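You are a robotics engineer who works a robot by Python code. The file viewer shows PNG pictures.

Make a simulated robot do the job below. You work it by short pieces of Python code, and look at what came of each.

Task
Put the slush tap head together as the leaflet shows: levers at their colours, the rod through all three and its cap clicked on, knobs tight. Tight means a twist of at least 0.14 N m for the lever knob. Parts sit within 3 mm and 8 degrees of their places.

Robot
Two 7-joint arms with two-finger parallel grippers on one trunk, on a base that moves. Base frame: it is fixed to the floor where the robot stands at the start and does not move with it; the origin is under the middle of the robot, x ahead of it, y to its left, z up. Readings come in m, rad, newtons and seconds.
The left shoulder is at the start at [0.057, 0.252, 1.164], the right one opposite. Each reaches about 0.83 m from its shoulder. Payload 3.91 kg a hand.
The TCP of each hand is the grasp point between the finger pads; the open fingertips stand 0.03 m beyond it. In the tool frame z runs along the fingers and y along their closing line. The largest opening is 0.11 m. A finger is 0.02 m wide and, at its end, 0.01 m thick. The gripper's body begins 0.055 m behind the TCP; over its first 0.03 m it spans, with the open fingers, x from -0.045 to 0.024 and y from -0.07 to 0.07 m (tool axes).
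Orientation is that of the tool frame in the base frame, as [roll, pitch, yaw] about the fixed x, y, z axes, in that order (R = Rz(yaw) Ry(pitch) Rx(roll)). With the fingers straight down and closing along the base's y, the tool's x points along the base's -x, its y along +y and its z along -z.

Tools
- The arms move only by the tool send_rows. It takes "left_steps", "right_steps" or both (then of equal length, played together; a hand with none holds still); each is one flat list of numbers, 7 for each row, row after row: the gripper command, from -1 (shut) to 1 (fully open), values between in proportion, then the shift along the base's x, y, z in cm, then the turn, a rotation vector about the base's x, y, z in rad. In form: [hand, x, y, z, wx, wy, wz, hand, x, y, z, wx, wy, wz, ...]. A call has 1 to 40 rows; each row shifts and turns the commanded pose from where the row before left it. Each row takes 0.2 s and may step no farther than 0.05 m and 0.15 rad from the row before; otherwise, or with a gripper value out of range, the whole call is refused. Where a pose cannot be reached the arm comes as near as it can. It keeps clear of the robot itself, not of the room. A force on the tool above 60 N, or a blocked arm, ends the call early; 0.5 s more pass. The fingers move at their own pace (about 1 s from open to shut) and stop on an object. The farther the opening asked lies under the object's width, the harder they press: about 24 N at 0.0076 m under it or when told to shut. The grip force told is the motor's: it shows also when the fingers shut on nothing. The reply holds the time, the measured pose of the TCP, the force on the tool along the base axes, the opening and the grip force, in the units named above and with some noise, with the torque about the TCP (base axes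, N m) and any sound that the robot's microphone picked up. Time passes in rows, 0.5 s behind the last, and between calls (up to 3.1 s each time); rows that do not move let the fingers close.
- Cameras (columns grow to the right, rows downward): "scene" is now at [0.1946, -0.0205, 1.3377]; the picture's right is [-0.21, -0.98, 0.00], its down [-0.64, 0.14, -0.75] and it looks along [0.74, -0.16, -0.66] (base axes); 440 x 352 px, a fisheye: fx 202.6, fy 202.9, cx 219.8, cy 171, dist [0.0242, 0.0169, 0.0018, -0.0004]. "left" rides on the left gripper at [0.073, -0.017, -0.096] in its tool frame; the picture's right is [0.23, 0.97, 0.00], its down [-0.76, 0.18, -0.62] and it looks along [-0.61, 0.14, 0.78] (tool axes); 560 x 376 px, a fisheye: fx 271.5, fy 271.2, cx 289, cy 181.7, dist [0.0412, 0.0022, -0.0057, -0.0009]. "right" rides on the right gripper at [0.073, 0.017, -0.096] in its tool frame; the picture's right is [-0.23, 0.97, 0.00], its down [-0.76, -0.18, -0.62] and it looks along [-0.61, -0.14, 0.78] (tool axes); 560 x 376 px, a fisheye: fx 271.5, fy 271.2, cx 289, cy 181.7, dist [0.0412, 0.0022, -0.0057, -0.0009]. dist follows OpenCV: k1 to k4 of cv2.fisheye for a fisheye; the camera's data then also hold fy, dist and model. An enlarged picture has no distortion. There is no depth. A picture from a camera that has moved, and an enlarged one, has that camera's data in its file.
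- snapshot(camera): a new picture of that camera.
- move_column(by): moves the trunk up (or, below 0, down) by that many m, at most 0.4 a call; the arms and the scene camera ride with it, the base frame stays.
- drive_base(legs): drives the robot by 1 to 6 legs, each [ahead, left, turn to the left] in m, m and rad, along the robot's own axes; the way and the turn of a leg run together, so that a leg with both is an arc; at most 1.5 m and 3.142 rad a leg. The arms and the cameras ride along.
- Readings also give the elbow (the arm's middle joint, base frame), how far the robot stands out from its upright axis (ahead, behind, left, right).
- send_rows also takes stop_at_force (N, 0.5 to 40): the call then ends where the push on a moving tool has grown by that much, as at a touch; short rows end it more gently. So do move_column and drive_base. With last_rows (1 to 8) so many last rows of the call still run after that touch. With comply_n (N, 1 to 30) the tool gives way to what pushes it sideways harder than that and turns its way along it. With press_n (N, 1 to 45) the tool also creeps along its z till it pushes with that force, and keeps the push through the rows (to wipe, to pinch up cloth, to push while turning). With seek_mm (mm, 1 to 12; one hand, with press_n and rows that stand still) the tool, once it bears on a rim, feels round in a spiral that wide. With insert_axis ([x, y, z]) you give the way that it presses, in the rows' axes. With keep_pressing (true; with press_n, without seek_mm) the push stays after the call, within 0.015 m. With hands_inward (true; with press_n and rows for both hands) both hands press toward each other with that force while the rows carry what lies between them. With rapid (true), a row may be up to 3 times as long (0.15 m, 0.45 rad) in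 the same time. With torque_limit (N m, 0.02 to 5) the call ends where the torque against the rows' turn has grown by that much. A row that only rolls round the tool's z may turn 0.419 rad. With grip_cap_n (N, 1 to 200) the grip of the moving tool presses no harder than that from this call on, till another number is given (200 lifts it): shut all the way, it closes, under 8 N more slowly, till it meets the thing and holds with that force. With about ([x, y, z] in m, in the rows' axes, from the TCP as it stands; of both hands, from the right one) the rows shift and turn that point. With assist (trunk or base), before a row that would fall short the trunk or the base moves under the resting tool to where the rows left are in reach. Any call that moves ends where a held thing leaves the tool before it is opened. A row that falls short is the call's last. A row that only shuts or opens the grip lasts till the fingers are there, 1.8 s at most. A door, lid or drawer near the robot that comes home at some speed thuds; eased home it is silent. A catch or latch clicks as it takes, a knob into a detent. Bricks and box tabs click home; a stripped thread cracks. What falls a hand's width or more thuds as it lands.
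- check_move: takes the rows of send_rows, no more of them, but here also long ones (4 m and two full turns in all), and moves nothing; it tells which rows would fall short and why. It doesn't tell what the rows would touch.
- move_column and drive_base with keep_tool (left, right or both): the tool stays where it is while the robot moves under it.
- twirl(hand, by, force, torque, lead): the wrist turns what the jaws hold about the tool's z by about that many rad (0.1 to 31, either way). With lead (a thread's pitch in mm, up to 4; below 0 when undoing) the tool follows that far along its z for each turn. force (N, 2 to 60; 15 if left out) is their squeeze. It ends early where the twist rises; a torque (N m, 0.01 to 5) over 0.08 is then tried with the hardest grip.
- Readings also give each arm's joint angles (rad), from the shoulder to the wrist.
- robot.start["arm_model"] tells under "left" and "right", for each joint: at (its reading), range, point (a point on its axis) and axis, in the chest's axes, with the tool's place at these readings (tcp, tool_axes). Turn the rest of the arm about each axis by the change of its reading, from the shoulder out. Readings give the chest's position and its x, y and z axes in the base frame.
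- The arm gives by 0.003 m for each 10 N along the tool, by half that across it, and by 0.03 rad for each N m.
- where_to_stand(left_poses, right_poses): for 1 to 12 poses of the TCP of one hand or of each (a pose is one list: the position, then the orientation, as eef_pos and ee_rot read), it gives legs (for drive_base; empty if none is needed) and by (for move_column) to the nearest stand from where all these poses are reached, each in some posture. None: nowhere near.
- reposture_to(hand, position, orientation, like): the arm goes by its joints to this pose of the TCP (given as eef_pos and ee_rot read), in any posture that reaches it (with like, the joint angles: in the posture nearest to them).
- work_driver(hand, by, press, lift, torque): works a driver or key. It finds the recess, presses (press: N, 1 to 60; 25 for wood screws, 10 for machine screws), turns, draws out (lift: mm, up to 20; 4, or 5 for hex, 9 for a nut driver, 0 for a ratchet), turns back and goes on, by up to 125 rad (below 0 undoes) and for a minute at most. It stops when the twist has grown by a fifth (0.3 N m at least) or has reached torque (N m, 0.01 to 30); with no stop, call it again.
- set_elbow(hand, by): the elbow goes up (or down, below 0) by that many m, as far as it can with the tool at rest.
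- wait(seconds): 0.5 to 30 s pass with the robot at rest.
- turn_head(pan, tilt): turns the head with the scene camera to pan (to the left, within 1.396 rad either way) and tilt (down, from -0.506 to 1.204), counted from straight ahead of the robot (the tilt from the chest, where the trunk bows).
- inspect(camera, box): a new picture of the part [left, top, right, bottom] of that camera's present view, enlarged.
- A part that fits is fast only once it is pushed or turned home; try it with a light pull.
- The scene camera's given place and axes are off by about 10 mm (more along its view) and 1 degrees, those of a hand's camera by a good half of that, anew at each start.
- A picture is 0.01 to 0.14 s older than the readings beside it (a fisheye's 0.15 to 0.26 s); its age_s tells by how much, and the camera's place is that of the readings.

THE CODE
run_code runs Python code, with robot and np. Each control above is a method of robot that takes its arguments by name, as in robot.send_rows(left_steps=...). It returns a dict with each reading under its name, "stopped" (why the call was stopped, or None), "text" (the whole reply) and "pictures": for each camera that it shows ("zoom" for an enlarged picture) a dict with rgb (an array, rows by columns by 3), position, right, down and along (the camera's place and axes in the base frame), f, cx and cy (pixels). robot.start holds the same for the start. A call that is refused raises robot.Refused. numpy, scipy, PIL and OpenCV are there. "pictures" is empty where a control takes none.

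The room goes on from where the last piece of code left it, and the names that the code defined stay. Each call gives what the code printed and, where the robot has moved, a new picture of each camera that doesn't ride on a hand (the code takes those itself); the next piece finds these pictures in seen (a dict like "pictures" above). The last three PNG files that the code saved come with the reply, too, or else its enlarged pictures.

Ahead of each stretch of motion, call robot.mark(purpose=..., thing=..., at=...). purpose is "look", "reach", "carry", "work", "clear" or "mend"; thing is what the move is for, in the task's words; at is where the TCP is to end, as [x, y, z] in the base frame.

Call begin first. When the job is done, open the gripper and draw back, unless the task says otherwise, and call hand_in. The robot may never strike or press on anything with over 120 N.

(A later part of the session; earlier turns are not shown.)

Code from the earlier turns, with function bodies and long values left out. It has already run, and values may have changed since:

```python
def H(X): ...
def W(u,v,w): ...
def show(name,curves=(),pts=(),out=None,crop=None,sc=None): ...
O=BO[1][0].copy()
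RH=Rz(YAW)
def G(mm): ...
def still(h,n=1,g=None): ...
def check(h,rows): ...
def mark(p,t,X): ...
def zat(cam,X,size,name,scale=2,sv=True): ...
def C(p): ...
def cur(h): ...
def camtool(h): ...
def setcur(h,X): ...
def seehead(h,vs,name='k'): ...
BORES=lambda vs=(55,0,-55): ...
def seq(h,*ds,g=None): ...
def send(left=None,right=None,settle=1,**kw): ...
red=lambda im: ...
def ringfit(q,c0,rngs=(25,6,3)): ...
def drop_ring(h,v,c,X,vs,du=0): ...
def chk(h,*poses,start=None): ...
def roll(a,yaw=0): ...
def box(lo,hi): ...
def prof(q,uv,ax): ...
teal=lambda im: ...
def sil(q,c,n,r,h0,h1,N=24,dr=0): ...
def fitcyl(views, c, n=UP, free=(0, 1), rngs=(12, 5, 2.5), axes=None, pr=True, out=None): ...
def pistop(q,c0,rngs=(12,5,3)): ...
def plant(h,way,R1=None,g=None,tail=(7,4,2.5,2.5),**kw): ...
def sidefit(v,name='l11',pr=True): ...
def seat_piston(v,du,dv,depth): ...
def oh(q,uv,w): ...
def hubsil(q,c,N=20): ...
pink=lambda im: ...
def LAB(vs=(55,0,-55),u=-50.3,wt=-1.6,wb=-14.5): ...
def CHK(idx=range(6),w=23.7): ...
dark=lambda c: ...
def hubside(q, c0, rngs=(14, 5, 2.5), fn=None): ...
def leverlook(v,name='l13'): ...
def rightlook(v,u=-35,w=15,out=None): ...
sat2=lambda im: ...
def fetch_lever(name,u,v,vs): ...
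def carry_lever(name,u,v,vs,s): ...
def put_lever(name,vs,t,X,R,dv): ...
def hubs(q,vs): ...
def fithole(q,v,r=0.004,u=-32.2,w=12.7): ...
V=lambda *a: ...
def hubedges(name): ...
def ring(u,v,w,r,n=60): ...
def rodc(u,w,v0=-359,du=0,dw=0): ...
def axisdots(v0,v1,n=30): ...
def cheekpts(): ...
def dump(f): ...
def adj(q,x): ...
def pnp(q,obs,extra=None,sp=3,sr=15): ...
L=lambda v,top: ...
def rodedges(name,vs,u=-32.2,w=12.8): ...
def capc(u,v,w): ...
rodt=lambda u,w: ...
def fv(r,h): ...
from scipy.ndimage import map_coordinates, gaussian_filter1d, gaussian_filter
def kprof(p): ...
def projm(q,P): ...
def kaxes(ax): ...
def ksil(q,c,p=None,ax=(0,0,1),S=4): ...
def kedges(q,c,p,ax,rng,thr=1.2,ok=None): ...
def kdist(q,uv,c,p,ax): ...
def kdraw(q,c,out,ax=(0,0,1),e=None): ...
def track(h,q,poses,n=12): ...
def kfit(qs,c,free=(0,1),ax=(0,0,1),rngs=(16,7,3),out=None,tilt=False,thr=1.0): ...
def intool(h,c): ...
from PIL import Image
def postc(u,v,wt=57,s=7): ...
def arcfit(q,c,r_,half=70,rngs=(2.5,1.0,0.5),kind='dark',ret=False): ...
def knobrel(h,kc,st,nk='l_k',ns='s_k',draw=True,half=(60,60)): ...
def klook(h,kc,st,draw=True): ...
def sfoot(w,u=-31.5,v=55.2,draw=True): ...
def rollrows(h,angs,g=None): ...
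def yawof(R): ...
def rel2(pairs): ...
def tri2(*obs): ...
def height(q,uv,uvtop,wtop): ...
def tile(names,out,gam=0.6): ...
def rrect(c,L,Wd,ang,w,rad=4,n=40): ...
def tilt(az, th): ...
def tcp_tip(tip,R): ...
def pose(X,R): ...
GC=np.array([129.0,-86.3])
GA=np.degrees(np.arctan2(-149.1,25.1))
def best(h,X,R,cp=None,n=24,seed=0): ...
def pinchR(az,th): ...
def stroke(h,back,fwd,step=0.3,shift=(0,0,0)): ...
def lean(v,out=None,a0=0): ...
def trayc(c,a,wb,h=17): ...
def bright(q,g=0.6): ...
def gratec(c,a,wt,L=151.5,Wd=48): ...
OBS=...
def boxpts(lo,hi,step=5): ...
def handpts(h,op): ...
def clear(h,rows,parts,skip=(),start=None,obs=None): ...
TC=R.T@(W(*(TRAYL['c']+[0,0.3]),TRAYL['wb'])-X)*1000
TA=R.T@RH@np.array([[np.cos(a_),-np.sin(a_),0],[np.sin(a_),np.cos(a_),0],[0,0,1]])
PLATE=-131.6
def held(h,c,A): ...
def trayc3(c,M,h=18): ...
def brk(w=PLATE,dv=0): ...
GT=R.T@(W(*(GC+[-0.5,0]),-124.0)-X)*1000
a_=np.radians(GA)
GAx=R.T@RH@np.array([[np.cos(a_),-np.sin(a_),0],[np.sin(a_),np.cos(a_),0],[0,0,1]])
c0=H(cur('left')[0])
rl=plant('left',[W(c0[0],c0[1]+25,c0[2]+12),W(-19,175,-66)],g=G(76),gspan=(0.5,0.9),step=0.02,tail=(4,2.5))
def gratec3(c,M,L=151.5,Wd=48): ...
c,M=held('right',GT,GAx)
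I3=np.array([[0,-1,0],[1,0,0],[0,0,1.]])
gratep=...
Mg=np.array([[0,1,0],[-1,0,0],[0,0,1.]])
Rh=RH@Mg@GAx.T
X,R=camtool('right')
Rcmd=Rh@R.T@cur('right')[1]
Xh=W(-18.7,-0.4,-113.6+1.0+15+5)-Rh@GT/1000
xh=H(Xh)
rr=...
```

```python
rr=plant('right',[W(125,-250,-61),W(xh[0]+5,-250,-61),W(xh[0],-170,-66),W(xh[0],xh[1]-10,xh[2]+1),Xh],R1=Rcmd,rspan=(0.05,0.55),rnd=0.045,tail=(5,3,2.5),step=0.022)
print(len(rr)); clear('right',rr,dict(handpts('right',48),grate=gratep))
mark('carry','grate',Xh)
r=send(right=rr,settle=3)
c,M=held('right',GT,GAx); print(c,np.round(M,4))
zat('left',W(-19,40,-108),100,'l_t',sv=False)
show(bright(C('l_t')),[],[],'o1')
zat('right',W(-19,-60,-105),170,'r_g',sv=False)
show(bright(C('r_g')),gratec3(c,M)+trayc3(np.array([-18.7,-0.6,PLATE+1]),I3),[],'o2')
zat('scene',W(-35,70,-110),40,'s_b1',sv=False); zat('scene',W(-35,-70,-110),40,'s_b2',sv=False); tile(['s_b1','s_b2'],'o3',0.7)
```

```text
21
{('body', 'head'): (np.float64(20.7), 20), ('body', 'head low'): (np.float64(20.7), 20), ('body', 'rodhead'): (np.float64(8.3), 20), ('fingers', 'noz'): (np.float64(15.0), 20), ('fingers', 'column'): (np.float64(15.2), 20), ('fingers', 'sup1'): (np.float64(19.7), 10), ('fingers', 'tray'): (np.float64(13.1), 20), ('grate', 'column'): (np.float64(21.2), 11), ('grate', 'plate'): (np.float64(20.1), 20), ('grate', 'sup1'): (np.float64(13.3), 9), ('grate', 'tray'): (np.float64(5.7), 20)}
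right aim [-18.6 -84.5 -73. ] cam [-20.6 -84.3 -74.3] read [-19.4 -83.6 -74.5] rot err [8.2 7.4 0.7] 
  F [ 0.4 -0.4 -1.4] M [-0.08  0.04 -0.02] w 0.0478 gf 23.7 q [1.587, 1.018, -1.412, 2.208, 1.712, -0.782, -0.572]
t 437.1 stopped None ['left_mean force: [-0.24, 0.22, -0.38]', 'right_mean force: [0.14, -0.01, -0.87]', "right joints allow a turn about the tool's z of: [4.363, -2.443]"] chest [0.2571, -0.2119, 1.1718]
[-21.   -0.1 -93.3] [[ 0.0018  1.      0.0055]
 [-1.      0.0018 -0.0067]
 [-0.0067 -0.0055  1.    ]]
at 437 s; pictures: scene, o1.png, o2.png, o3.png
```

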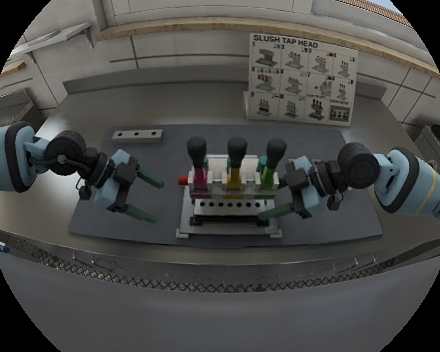

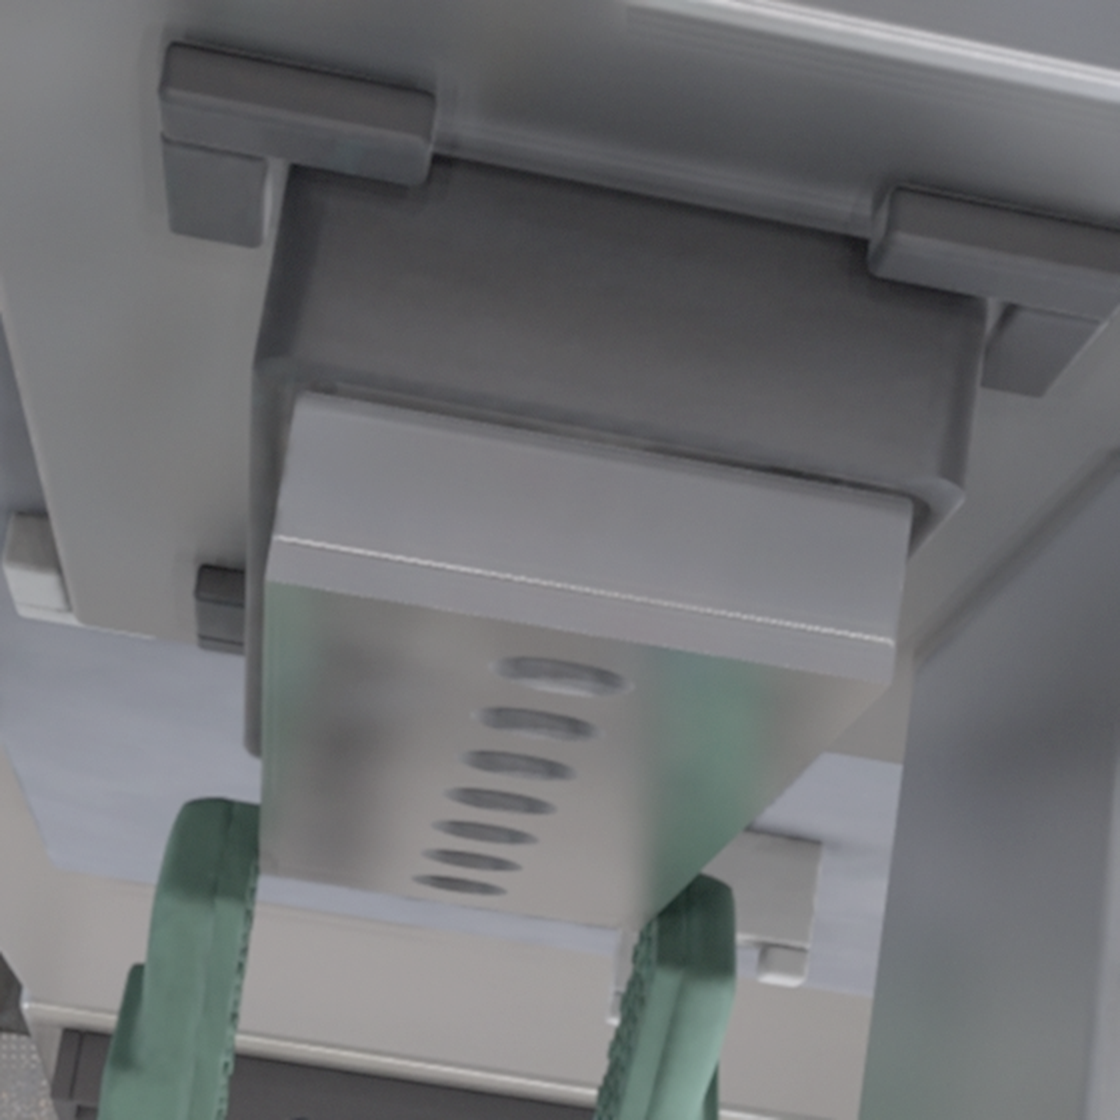

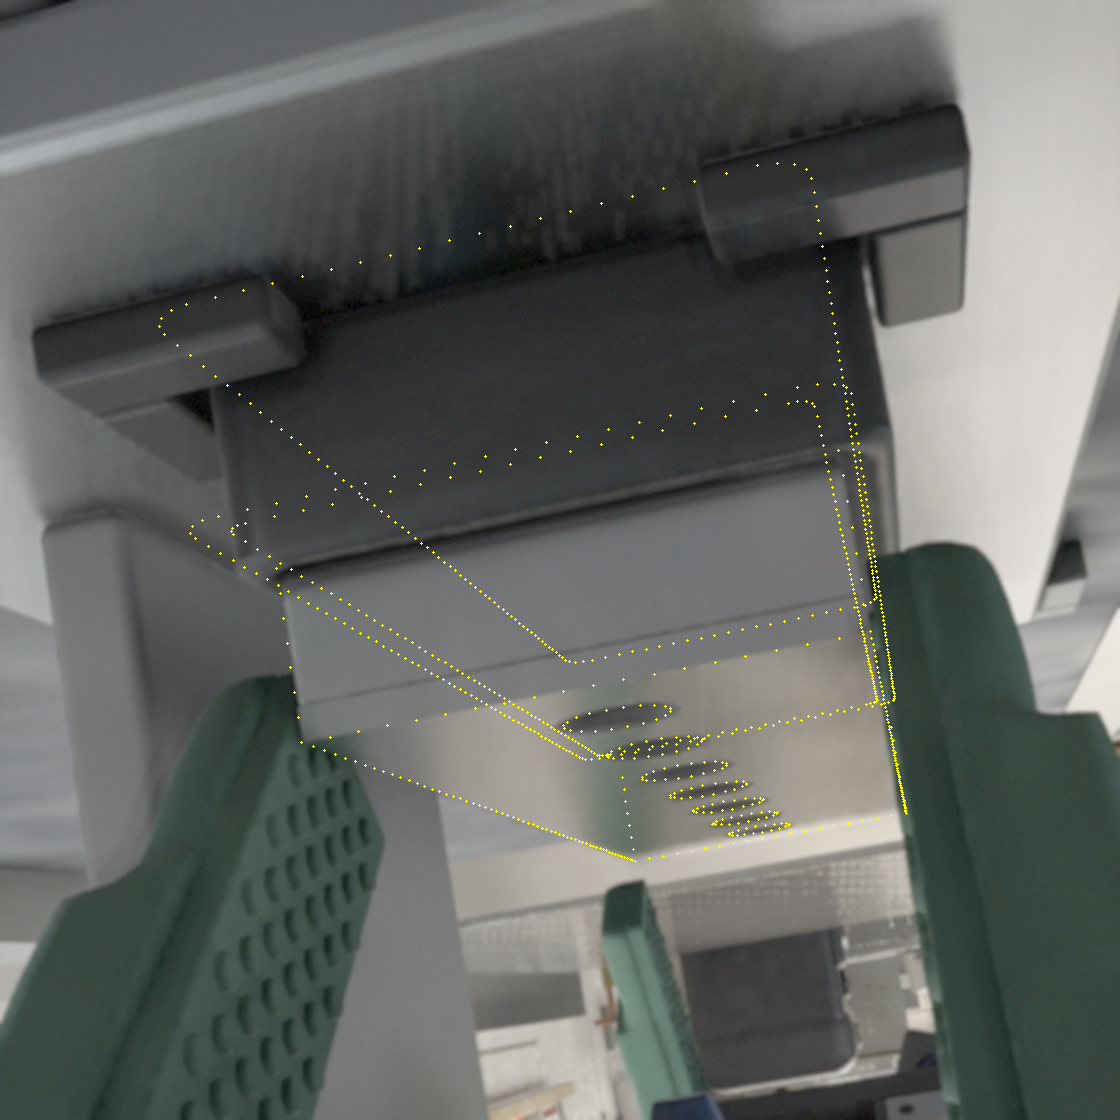

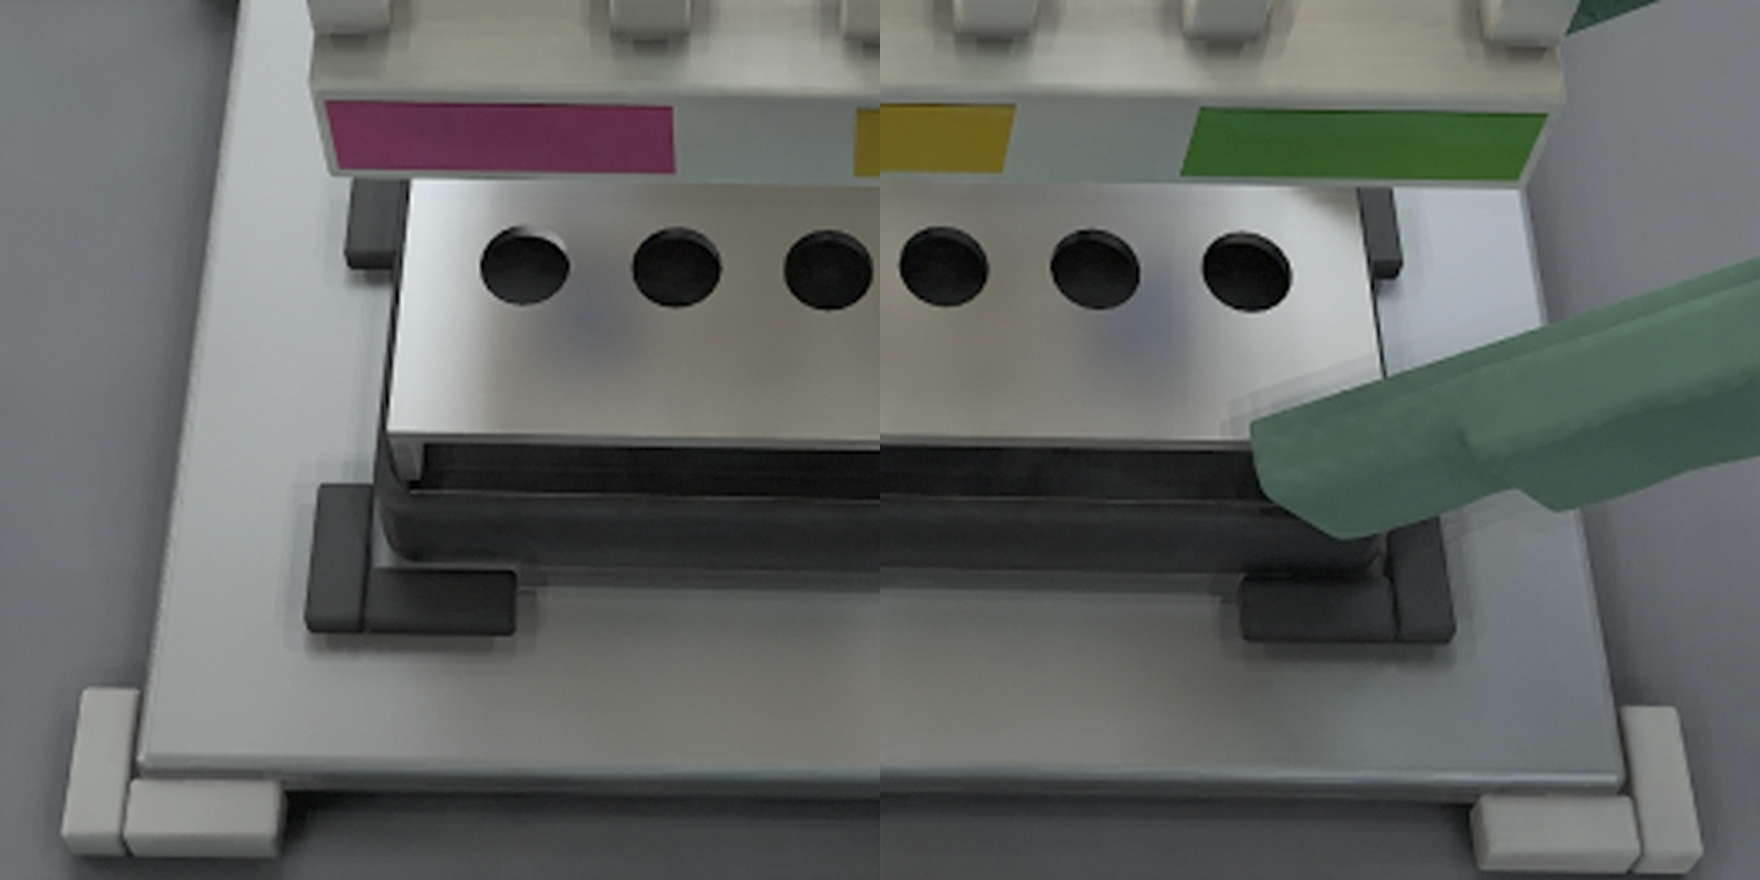

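```python
def rayH(q,uv):
    uv=(np.array(uv,float)+0.5)/2-0.5
    d=(np.array(q['along'])+(uv[0]-q['cx'])/q['f']*np.array(q['right'])+(uv[1]-q['cy'])/q['f']*np.array(q['down']))@RH
    return (np.array(q['position'])-O)@RH*1000,d/np.linalg.norm(d)
def atv(q,uv,v): o,d=rayH(q,uv); return o+d*(v-o[1])/d[1]
def side(q,uvs,vc,sg,rad=4):
    out=[]
    for uv in uvs:
        o,d=rayH(q,uv); p=atv(q,uv,vc); cs=abs(d[1])/np.hypot(d[0],d[1]); out.append(p[0]-sg*rad/cs+sg*rad)
    return np.round(out,2)
qr,ql=C('r_g'),C('l_t')
print('right cam',H(np.array(qr['position'])),'left cam',H(np.array(ql['position'])))
print('R tray front',side(qr,[(868,300),(888,425)],-77,-1),'back',side(qr,[(215,420),(238,570)],-77,1))
print('R leg front',atv(qr,(838,458),-76),atv(qr,(862,632),-76),'back',atv(qr,(281,577),-76),atv(qr,(301,742),-76))
print('R tray bottom',atv(qr,(500,282),-81),'rim inner',atv(qr,(560,508),-78))
print('L tray front',side(ql,[(285,200),(256,355)],76,-1),'back',side(ql,[(983,320),(965,480)],76,1))
print('L leg front',atv(ql,(299,392),75.5),atv(ql,(267,581),75.5),'back',atv(ql,(912,497),75.5),atv(ql,(890,682),75.5))
print('L tray bottom',atv(ql,(650,196),80),'rim inner',atv(ql,(600,432),77))
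b1,b2=C('s_b1'),C('s_b2')
for wt,wr in ((-97.5,-113.3),(-95.5,-111.3)):
    print('S grate left',oh(b1,(390,430),wt),oh(b1,(411,190),wt),'right',oh(b2,(1380-880,370),wt),oh(b2,(1358-880,195),wt),'front',oh(b1,(700,434),wt),oh(b2,(200,437),wt))
    print('S tray left',oh(b1,(378,440),wr),'right',oh(b2,(1384-880,370),wr),'front inner',oh(b1,(700,493),wr),oh(b2,(200,497),wr))
    print('holes',oh(b1,(525,264),wt),oh(b2,(1248-880,271),wt))
```

```text
right cam [ -45.  -203.5  -67.4] left cam [-36.3 292.  -39.7]
R tray front [-49.32 -49.09] back [5.61 5.59]
R leg front [ -44.7762  -76.     -107.9835] [-44.1974 -76.     -93.7796] back [   2.6542  -76.     -108.0821] [  3.1184 -76.     -93.9639]
R tray bottom [ -20.9666  -81.     -126.2304] rim inner [ -22.1921  -78.     -108.1516]
L tray front [-47.34 -47.42] back [7.8  7.96]
L leg front [ -43.8042   75.5    -108.5034] [-43.7027  75.5    -93.5245] back [   4.1203   75.5    -109.0638] [  4.2614  75.5    -94.0579]
L tray bottom [ -20.0495   80.     -127.6445] rim inner [ -20.8877   77.     -109.2054]
S grate left [-42.1  75.6 -97.5] [ -7.1  75.9 -97.5] right [-32.6 -77.3 -97.5] [ -6.8 -77.6 -97.5] front [-42.   35.7 -97.5] [-42.6 -37.4 -97.5]
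S tray left [ -36.2   79.2 -113.3] right [ -24.8  -81.9 -113.3] front inner [ -43.1   35.9 -113.3] [ -43.8  -39.2 -113.3]
holes [-18.   59.8 -97.5] [-18.4 -61.5 -97.5]
S grate left [-43.   75.3 -95.5] [ -8.2  75.6 -95.5] right [-33.5 -76.8 -95.5] [ -7.9 -77.1 -95.5] front [-43.   35.6 -95.5] [-43.5 -37.1 -95.5]
S tray left [ -37.2   78.9 -111.3] right [ -25.8  -81.3 -111.3] front inner [ -44.    35.9 -111.3] [ -44.7  -38.9 -111.3]
holes [-19.1  59.6 -95.5] [-19.5 -61.1 -95.5]
at 437 s; pictures: none, as the robot has not moved
```

```python
mark('carry','grate',cur('right')[0]+RH@np.array([-0.7,-0.3,-4])/1000)
rows=V(seq('right',(-0.7,-0.3,0),(0,0,-1.2),(0,0,-1.4),(0,0,-1.4)),still('right',1)); rows[0,6]=-0.004
r=send(right=rows,stop_at_force=2.0)
zat('left',W(-19,40,-108),100,'l_t',sv=False)
show(bright(C('l_t')),[],[],'o1')
zat('right',W(-19,-60,-105),170,'r_g',sv=False)
show(bright(C('r_g')),[],[],'o2')
zat('scene',W(-35,70,-110),40,'s_b1',sv=False); zat('scene',W(-35,-70,-110),40,'s_b2',sv=False); tile(['s_b1','s_b2'],'o3',0.7)
```

```text
right aim [-19.3 -84.8 -77. ] cam [-21.2 -84.2 -78.9] read [-20.2 -85.  -78.6] rot err [9.4 5.4 5.7] 
  F [-0.6 -0.4 -0.6] M [-0.06  0.01  0.01] w 0.0478 gf 23.6 q [1.578, 1.018, -1.415, 2.206, 1.703, -0.777, -0.576]
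t 438.5 stopped None ['left_mean force: [-0.07, -0.24, -0.49]', 'right_mean force: [0.21, -0.19, -0.43]', "right joints allow a turn about the tool's z of: [4.363, -2.443]"] chest [0.2571, -0.2119, 1.1718]
at 439 s; pictures: scene, o1.png, o2.png, o3.png
```

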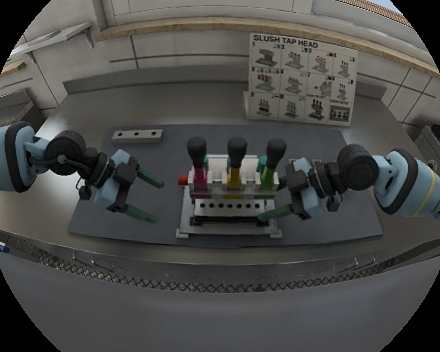

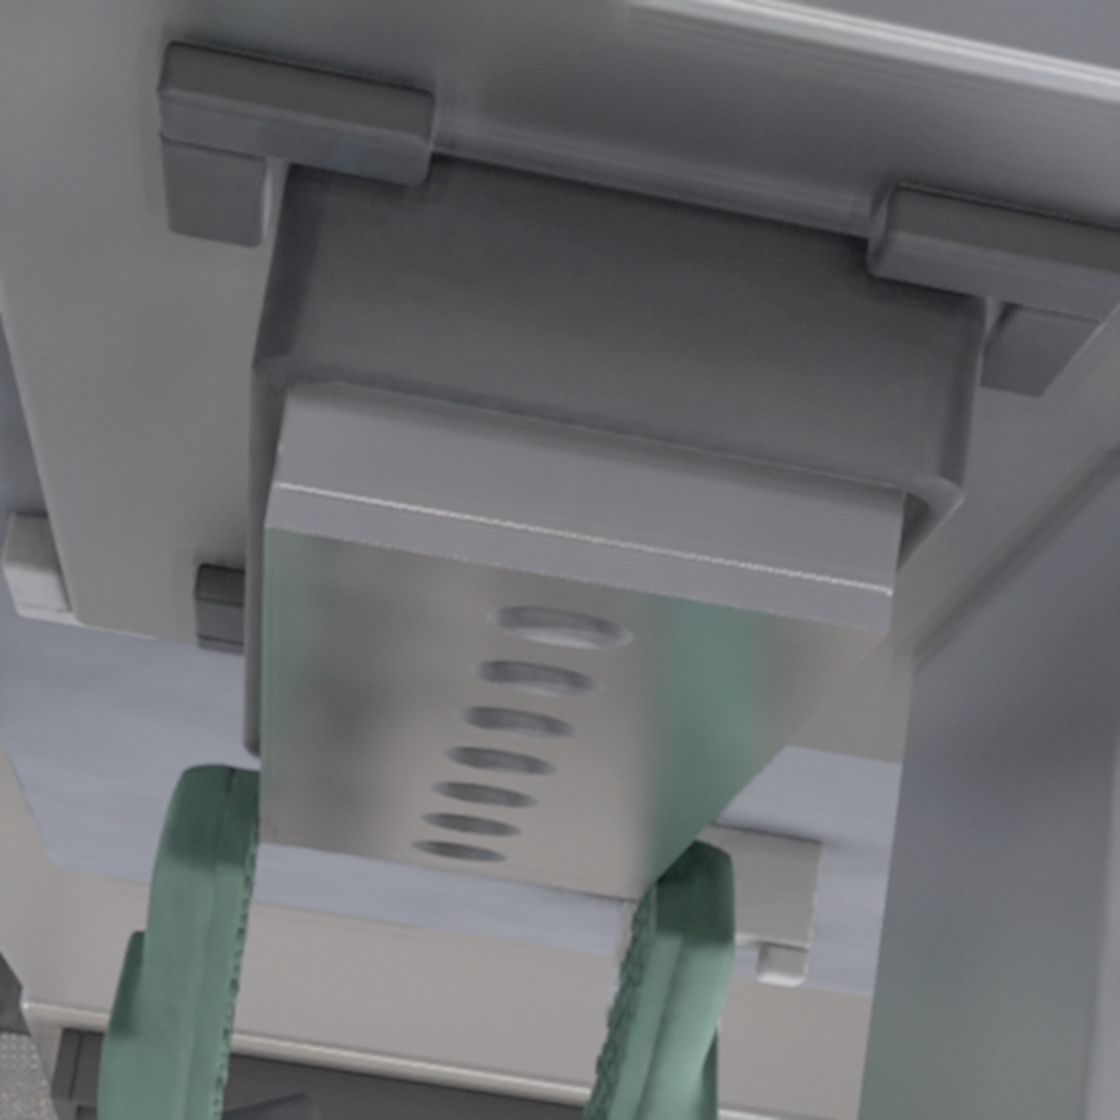

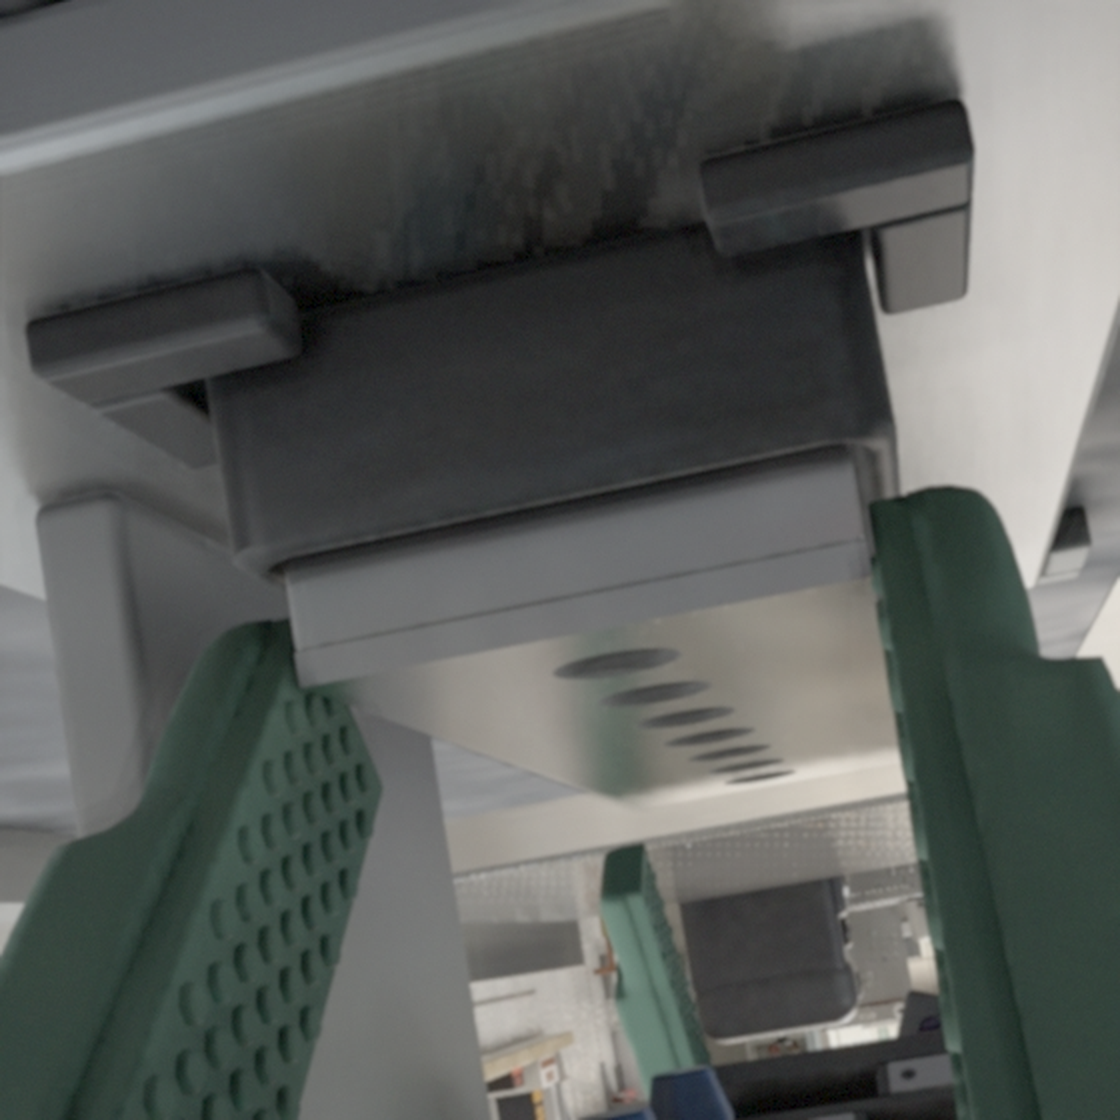

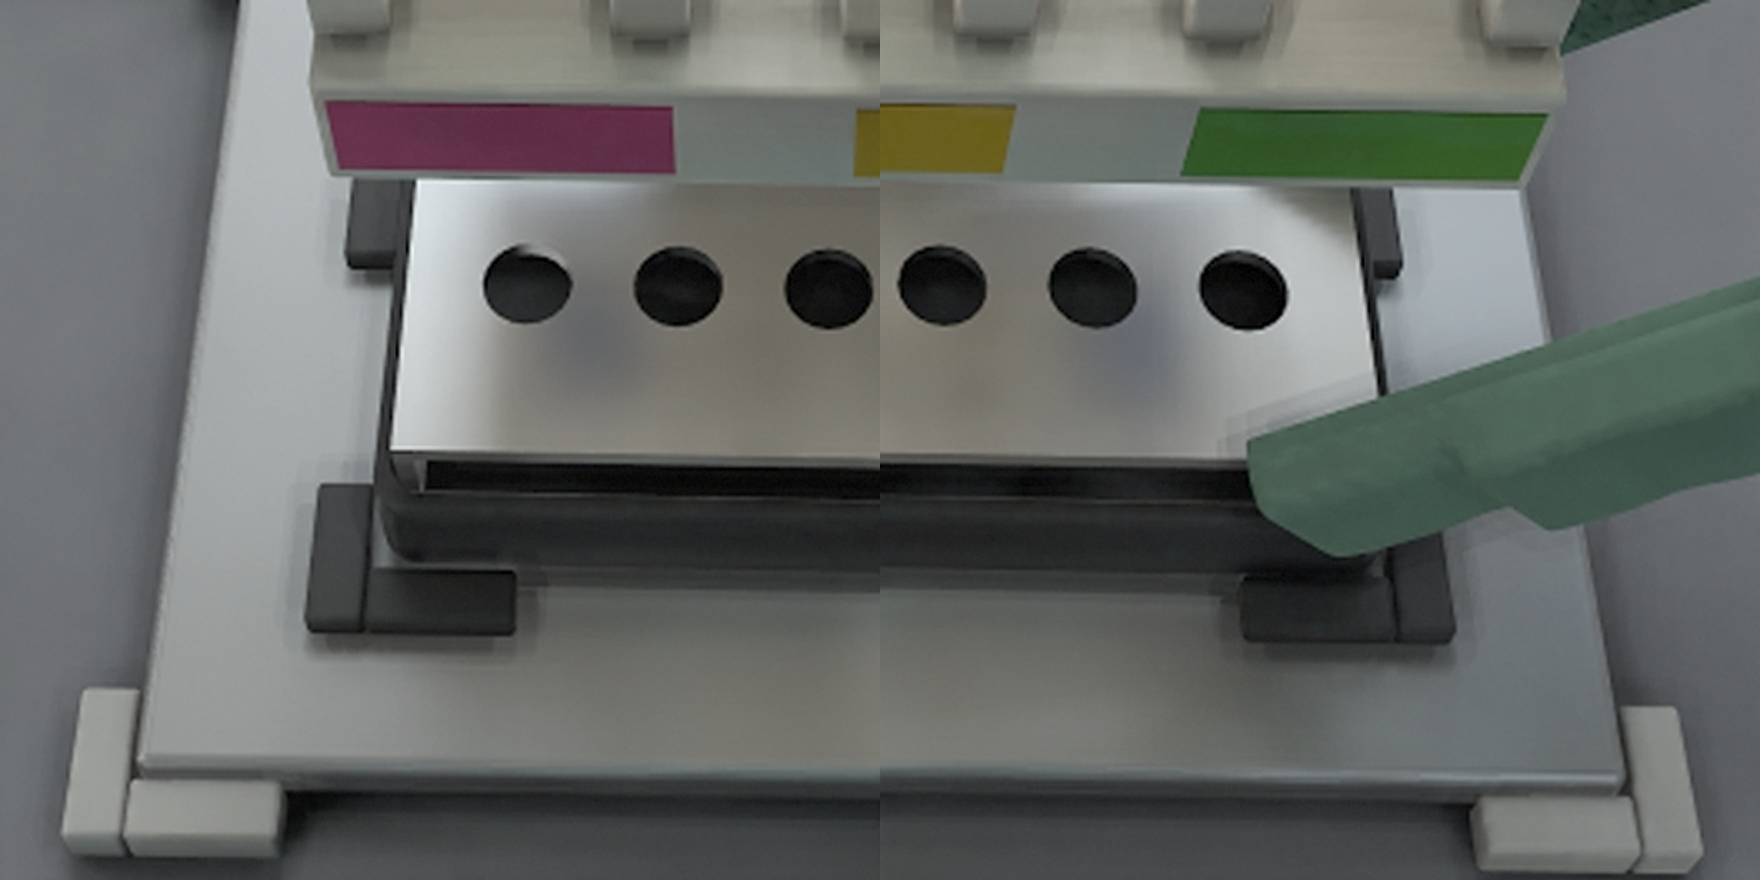

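```python
mark('carry','grate',cur('right')[0]+RH@np.array([0,0,-3.3])/1000)
r=send(right=seq('right',(0,0,-1.2),(0,0,-1.1),(0,0,-1.0)),stop_at_force=1.8)
zat('right',W(-19,-60,-105),170,'r_g',sv=False)
show(bright(C('r_g')),[],[],'o1')
mark('clear','grate',cur('right')[0])
r=send(right=still('right',1,G(57)),settle=2)
zat('left',W(-19,40,-108),100,'l_t',sv=False)
zat('right',W(-19,-60,-105),170,'r_g',sv=False)
tile(['l_t','r_g'],'o2')
zat('scene',W(-35,70,-110),40,'s_b1',sv=False); zat('scene',W(-35,-70,-110),40,'s_b2',sv=False); tile(['s_b1','s_b2'],'o3',0.7)
```

```text
right aim [-19.3 -84.8 -80.3] cam [-21.3 -84.  -80.1] read [-19.  -84.4 -81.3] rot err [9.1 3.4 4.8] 
  F [-0.4 -0.5  0.9] M [-0.06 -0.03 -0.03] w 0.0478 gf 24.1 q [1.573, 1.016, -1.417, 2.203, 1.702, -0.773, -0.581]
t 439.5 stopped None ["right joints allow a turn about the tool's z of: [4.363, -2.443]"] chest [0.2569, -0.212, 1.1718]
right aim [-19.3 -84.8 -80.3] cam [-21.  -84.2 -81.1] read [-19.6 -84.1 -81.6] rot err [ 4.3  3.3 -2.3] 
  F [-0.5 -0.6 -0.9] M [-0.   -0.02 -0.01] w 0.0566 gf 0.1 q [1.573, 1.016, -1.421, 2.206, 1.686, -0.771, -0.565]
t 440.5 stopped None ['left_mean force: [0.07, -0.04, 0.12]', 'right_mean force: [-0.05, 0.11, 0.38]', "right joints allow a turn about the tool's z of: [4.363, -2.443]"] chest [0.257, -0.2119, 1.1718]
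at 441 s; pictures: scene, o1.png, o3.png
```

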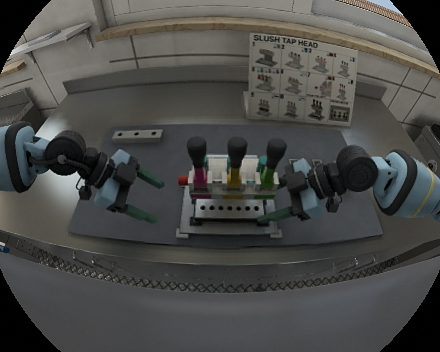

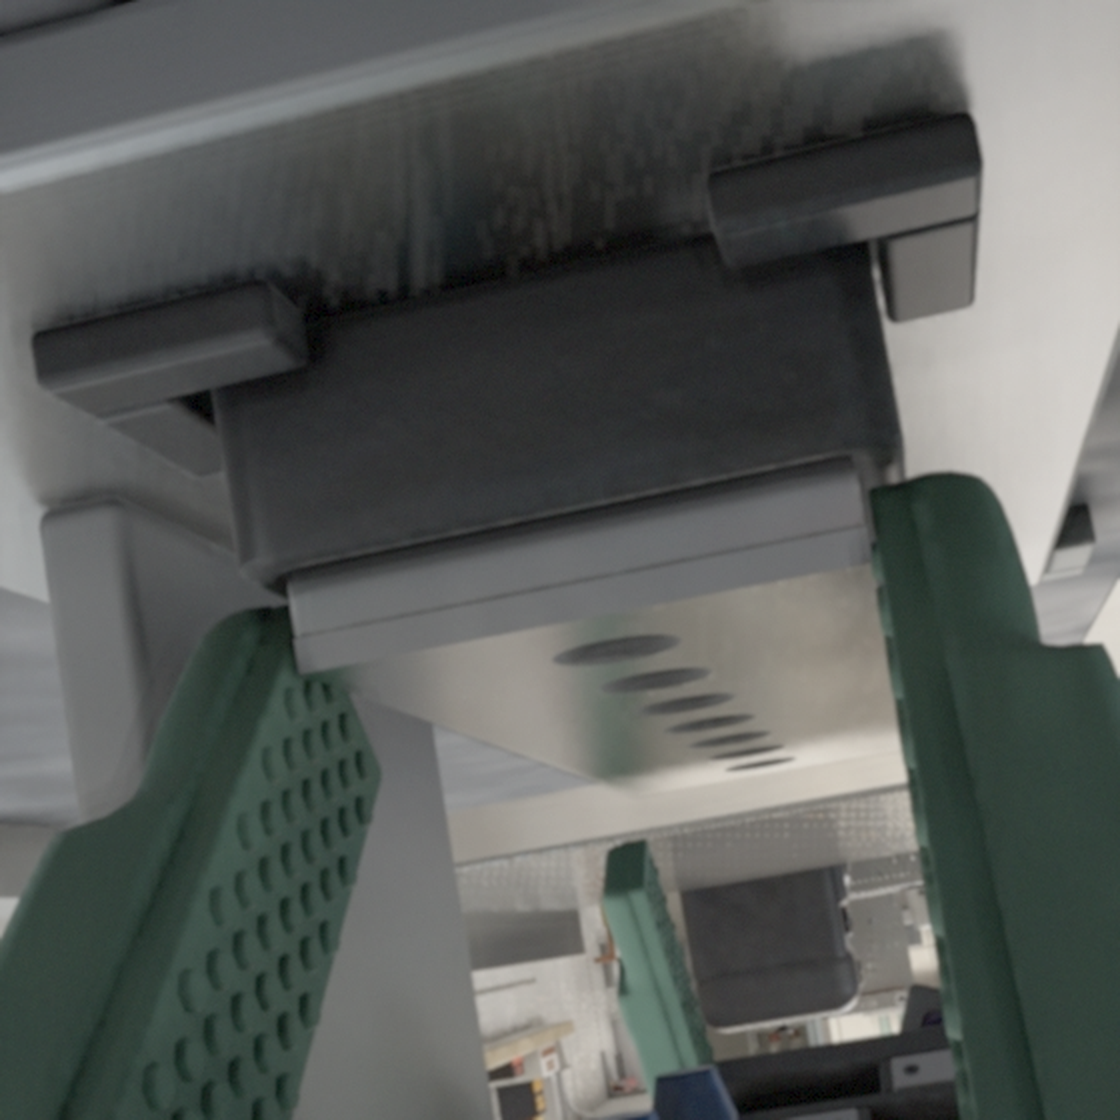

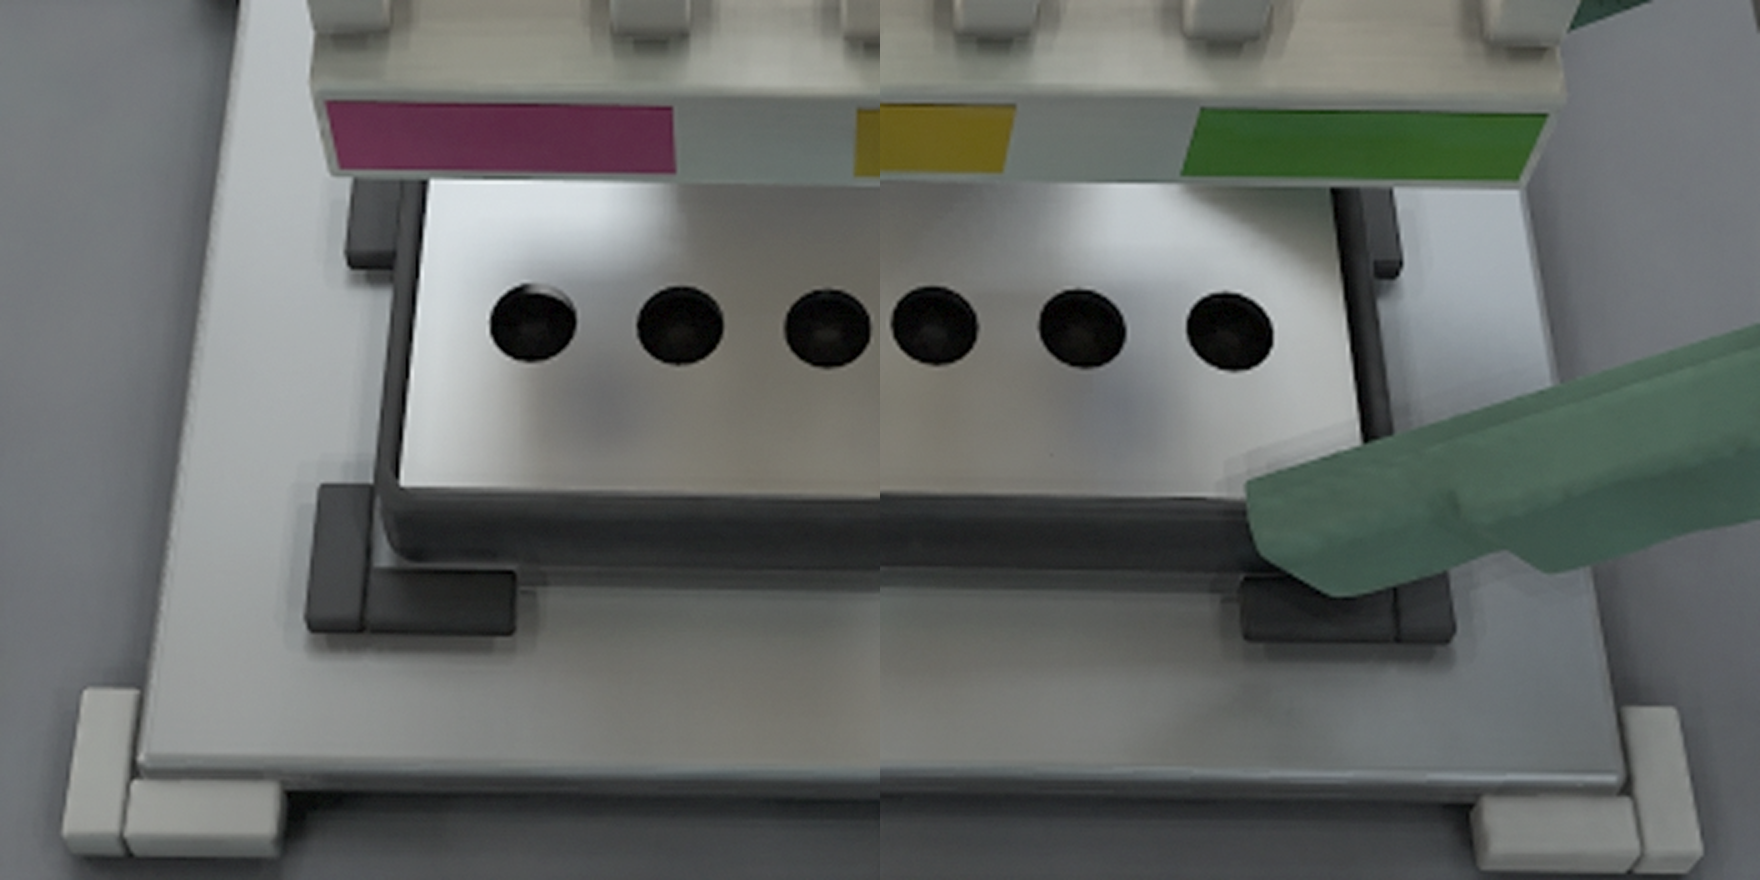

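```python
c1=H(cur('right')[0])
rr=plant('right',[W(c1[0],c1[1]-22,c1[2]+10),W(-22,-200,-35)],g=G(76),gspan=(0.45,0.9),step=0.025,tail=(4,2.5))
OBS['tray']=(-47,9.5,-81,80,-132,-109)
clear('right',rr,handpts('right',58))
mark('clear','grate',W(-22,-200,-35))
r=send(right=rr,settle=2)
zat('left',W(-19,40,-108),100,'l_t',sv=False); show(bright(C('l_t')),[],[],'o1')
zat('right',W(-19,-40,-108),110,'r_g',sv=False); show(bright(C('r_g')),[],[],'o2')
zat('scene',W(-32,0,-10),150,'s_all')
xs=[lean(v,None,0.8) for v in (55,0,-55)]
```

```text
{('body', 'rodhead'): (np.float64(15.0), 0), ('fingers', 'noz'): (np.float64(21.9), 0), ('fingers', 'column'): (np.float64(13.6), 0), ('fingers', 'plate'): (np.float64(21.8), 0), ('fingers', 'tray'): (np.float64(2.8), 0)}
right aim [ -22. -200.  -35.] cam [ -22.9 -199.5  -35.9] read [ -24.1 -200.8  -36.3] rot err [ 1.9 -0.3 -3.7] 
  F [ 0.3 -0.1  0.3] M [-0.05  0.01 -0.01] w 0.0763 gf 0.0 q [1.546, 1.344, -1.255, 2.192, 2.079, -0.946, -0.956]
t 442.8 stopped None ['left_mean force: [-0.27, -0.2, -0.05]', 'right_mean force: [-0.09, 0.12, 0.17]', "right joints allow a turn about the tool's z of: [4.014, -2.094]"] chest [0.257, -0.2119, 1.1718]
55 lean back 0.4 deg, side -0.0, hub v 54.9 foot [-31.6  54.9  57.2] 163 0.11
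0 lean back 0.9 deg, side 0.0, hub v -0.9 foot [-31.2  -0.8  57.2] 157 0.13
-55 lean back 0.8 deg, side -0.4, hub v -55.9 foot [-31.3 -56.2  57.2] 158 0.11
at 443 s; pictures: scene, o1.png, o2.png, s_all.png
```

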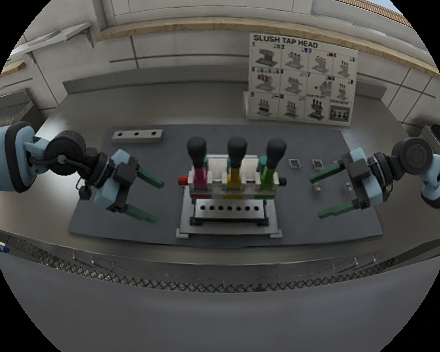

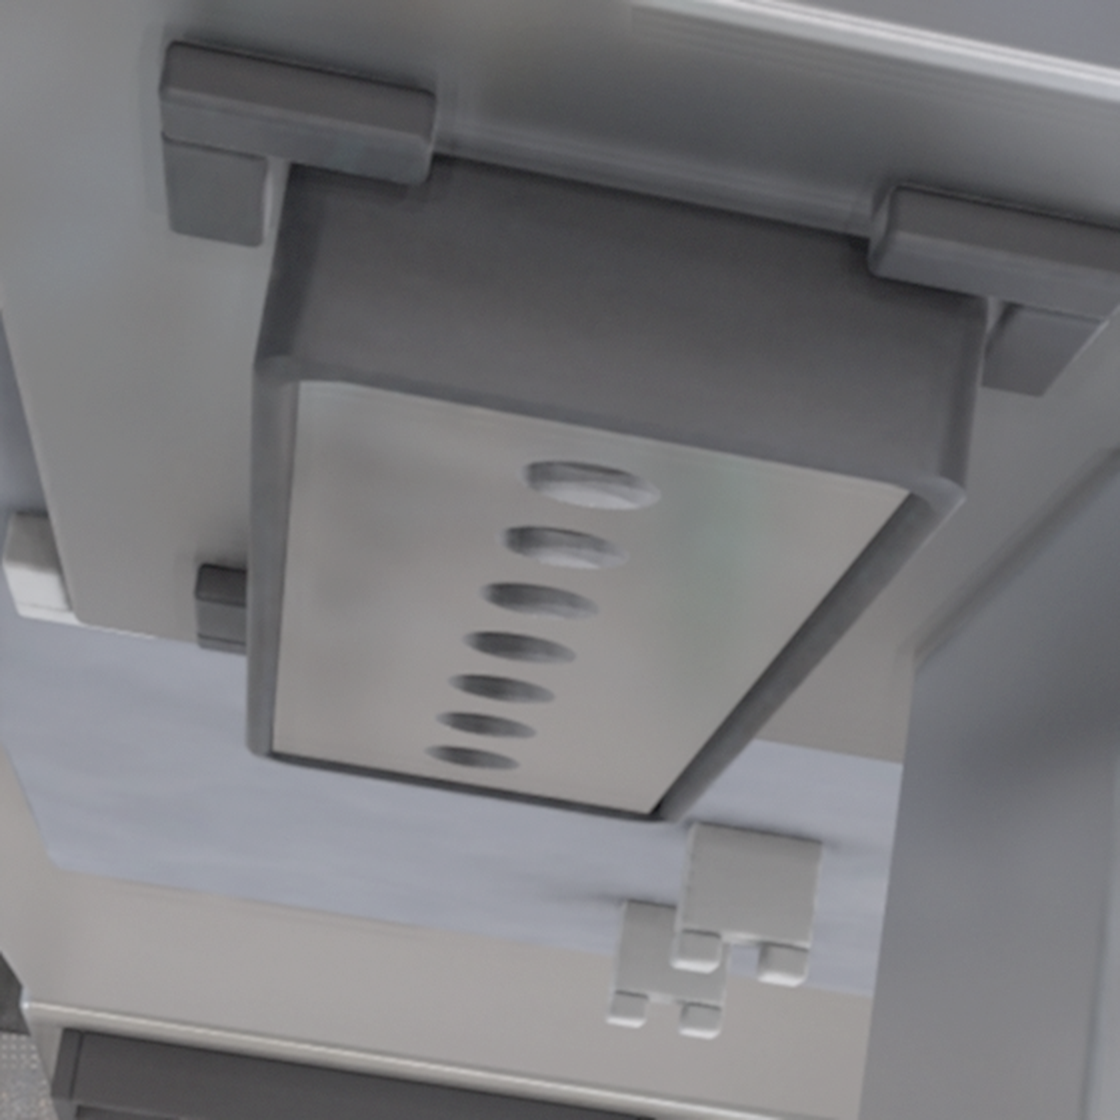

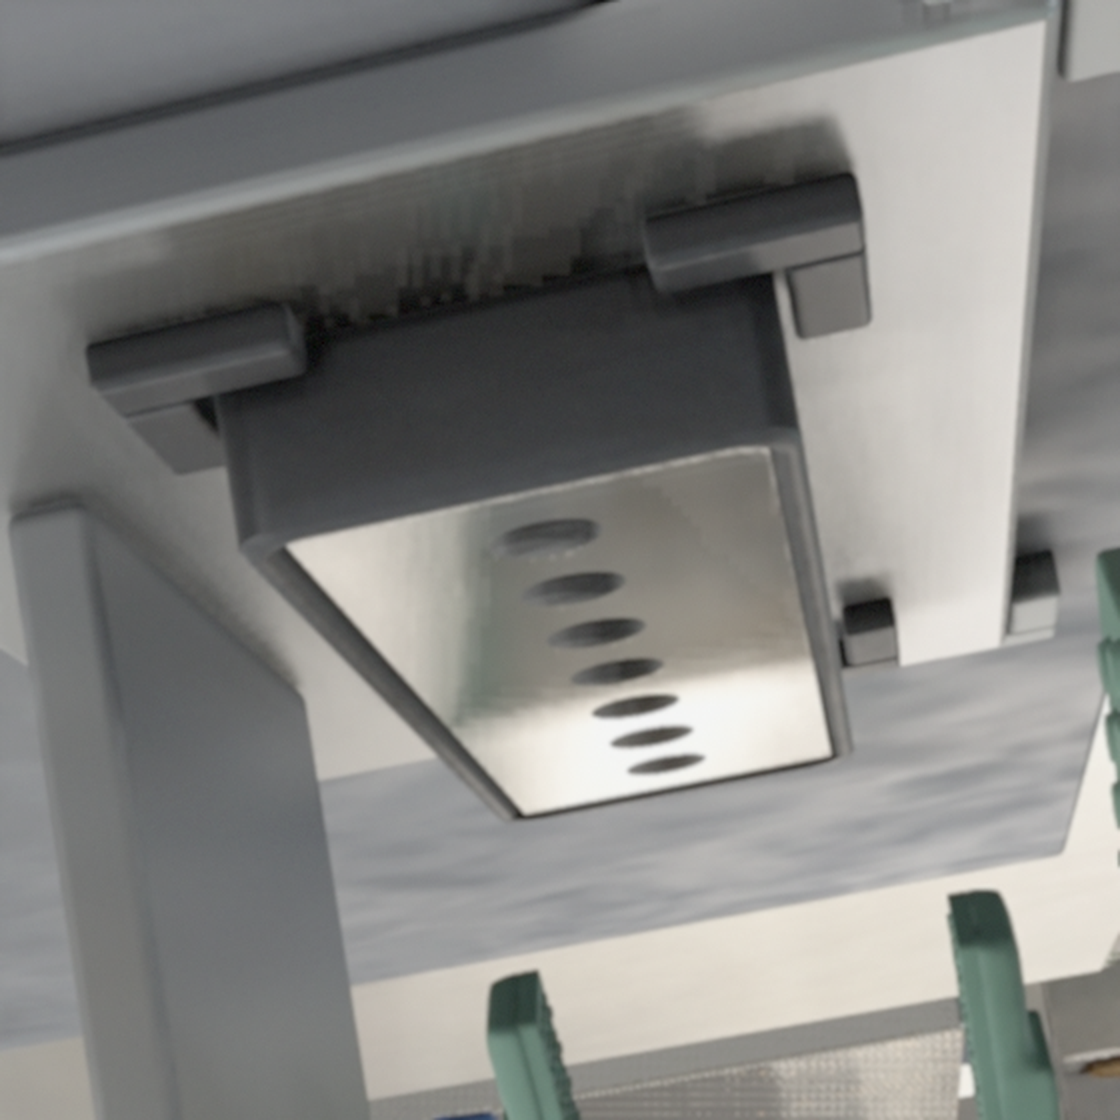

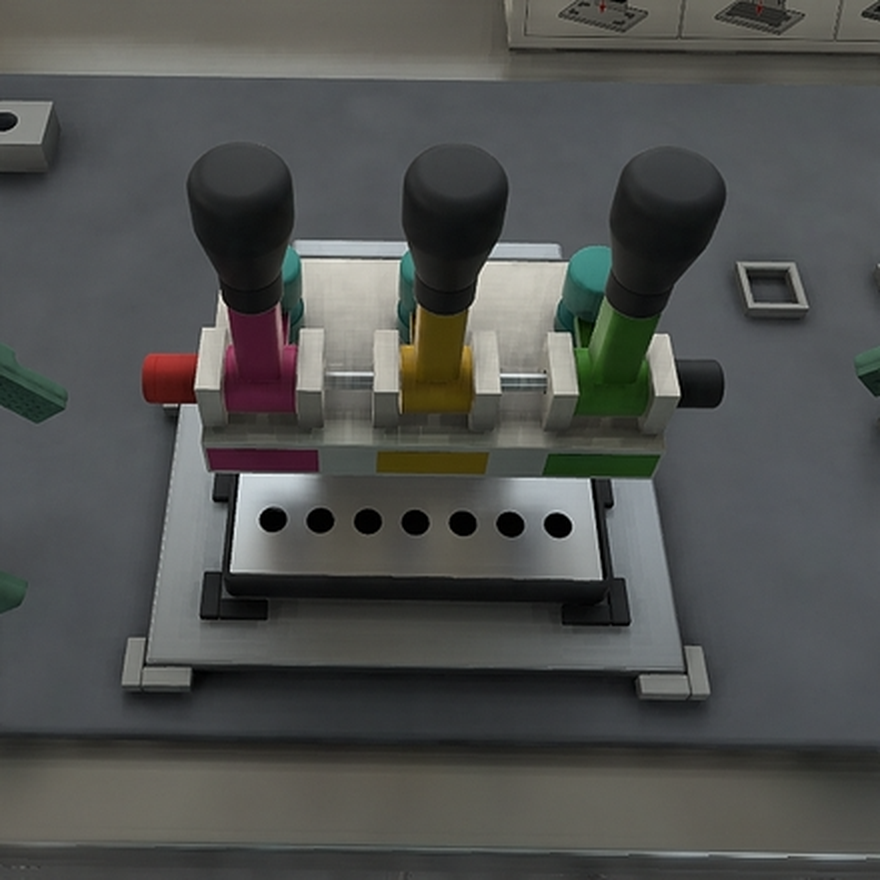

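```python
def ends(q):
    rgb=np.asarray(q['rgb']).astype(float); out=[]
    for v0,v1,kind in ((86,100,'red'),(-85,-99,'dark')):
        vs=np.linspace(v0,v1,281); P=np.array([W(-32,v,13) for v in vs]); uv=projm(q,P)
        im=(rgb[...,0]-rgb[...,1]) if kind=='red' else -rgb.mean(2)
        p=map_coordinates(gaussian_filter(im,0.7),[uv[:,1],uv[:,0]],order=1,mode='nearest'); g=-gaussian_filter1d(p,3,order=1); out.append(round(vs[g.argmax()],2))
    return out,round(out[0]-out[1],2)
zat('scene',W(-35,0,30),110,'s_c2',sv=False)
print('after snap',ends(C('s_c')),'now',ends(C('s_c2')))
zat('left',W(-10,55,-25),110,'l_n',sv=False); show(bright(C('l_n'),0.8),[],[],'o1')
zat('right',W(-10,-55,-15),150,'r_n',sv=False); show(bright(C('r_n'),0.8),[],[],'o2')
q=robot.inspect(camera='scene',box=[246,30,362,130])['pictures']['zoom']
im=np.clip(np.asarray(q['rgb']).astype(float)*1.6,0,255)
Image.fromarray(im.astype(np.uint8)).resize((im.shape[1]*3,im.shape[0]*3),Image.BICUBIC).save('leaf.png')
```

```text
after snap ([np.float64(93.55), np.float64(-94.1)], np.float64(187.65)) now ([np.float64(93.65), np.float64(-93.85)], np.float64(187.5))
at 443 s; pictures: o1.png, o2.png, leaf.png
```

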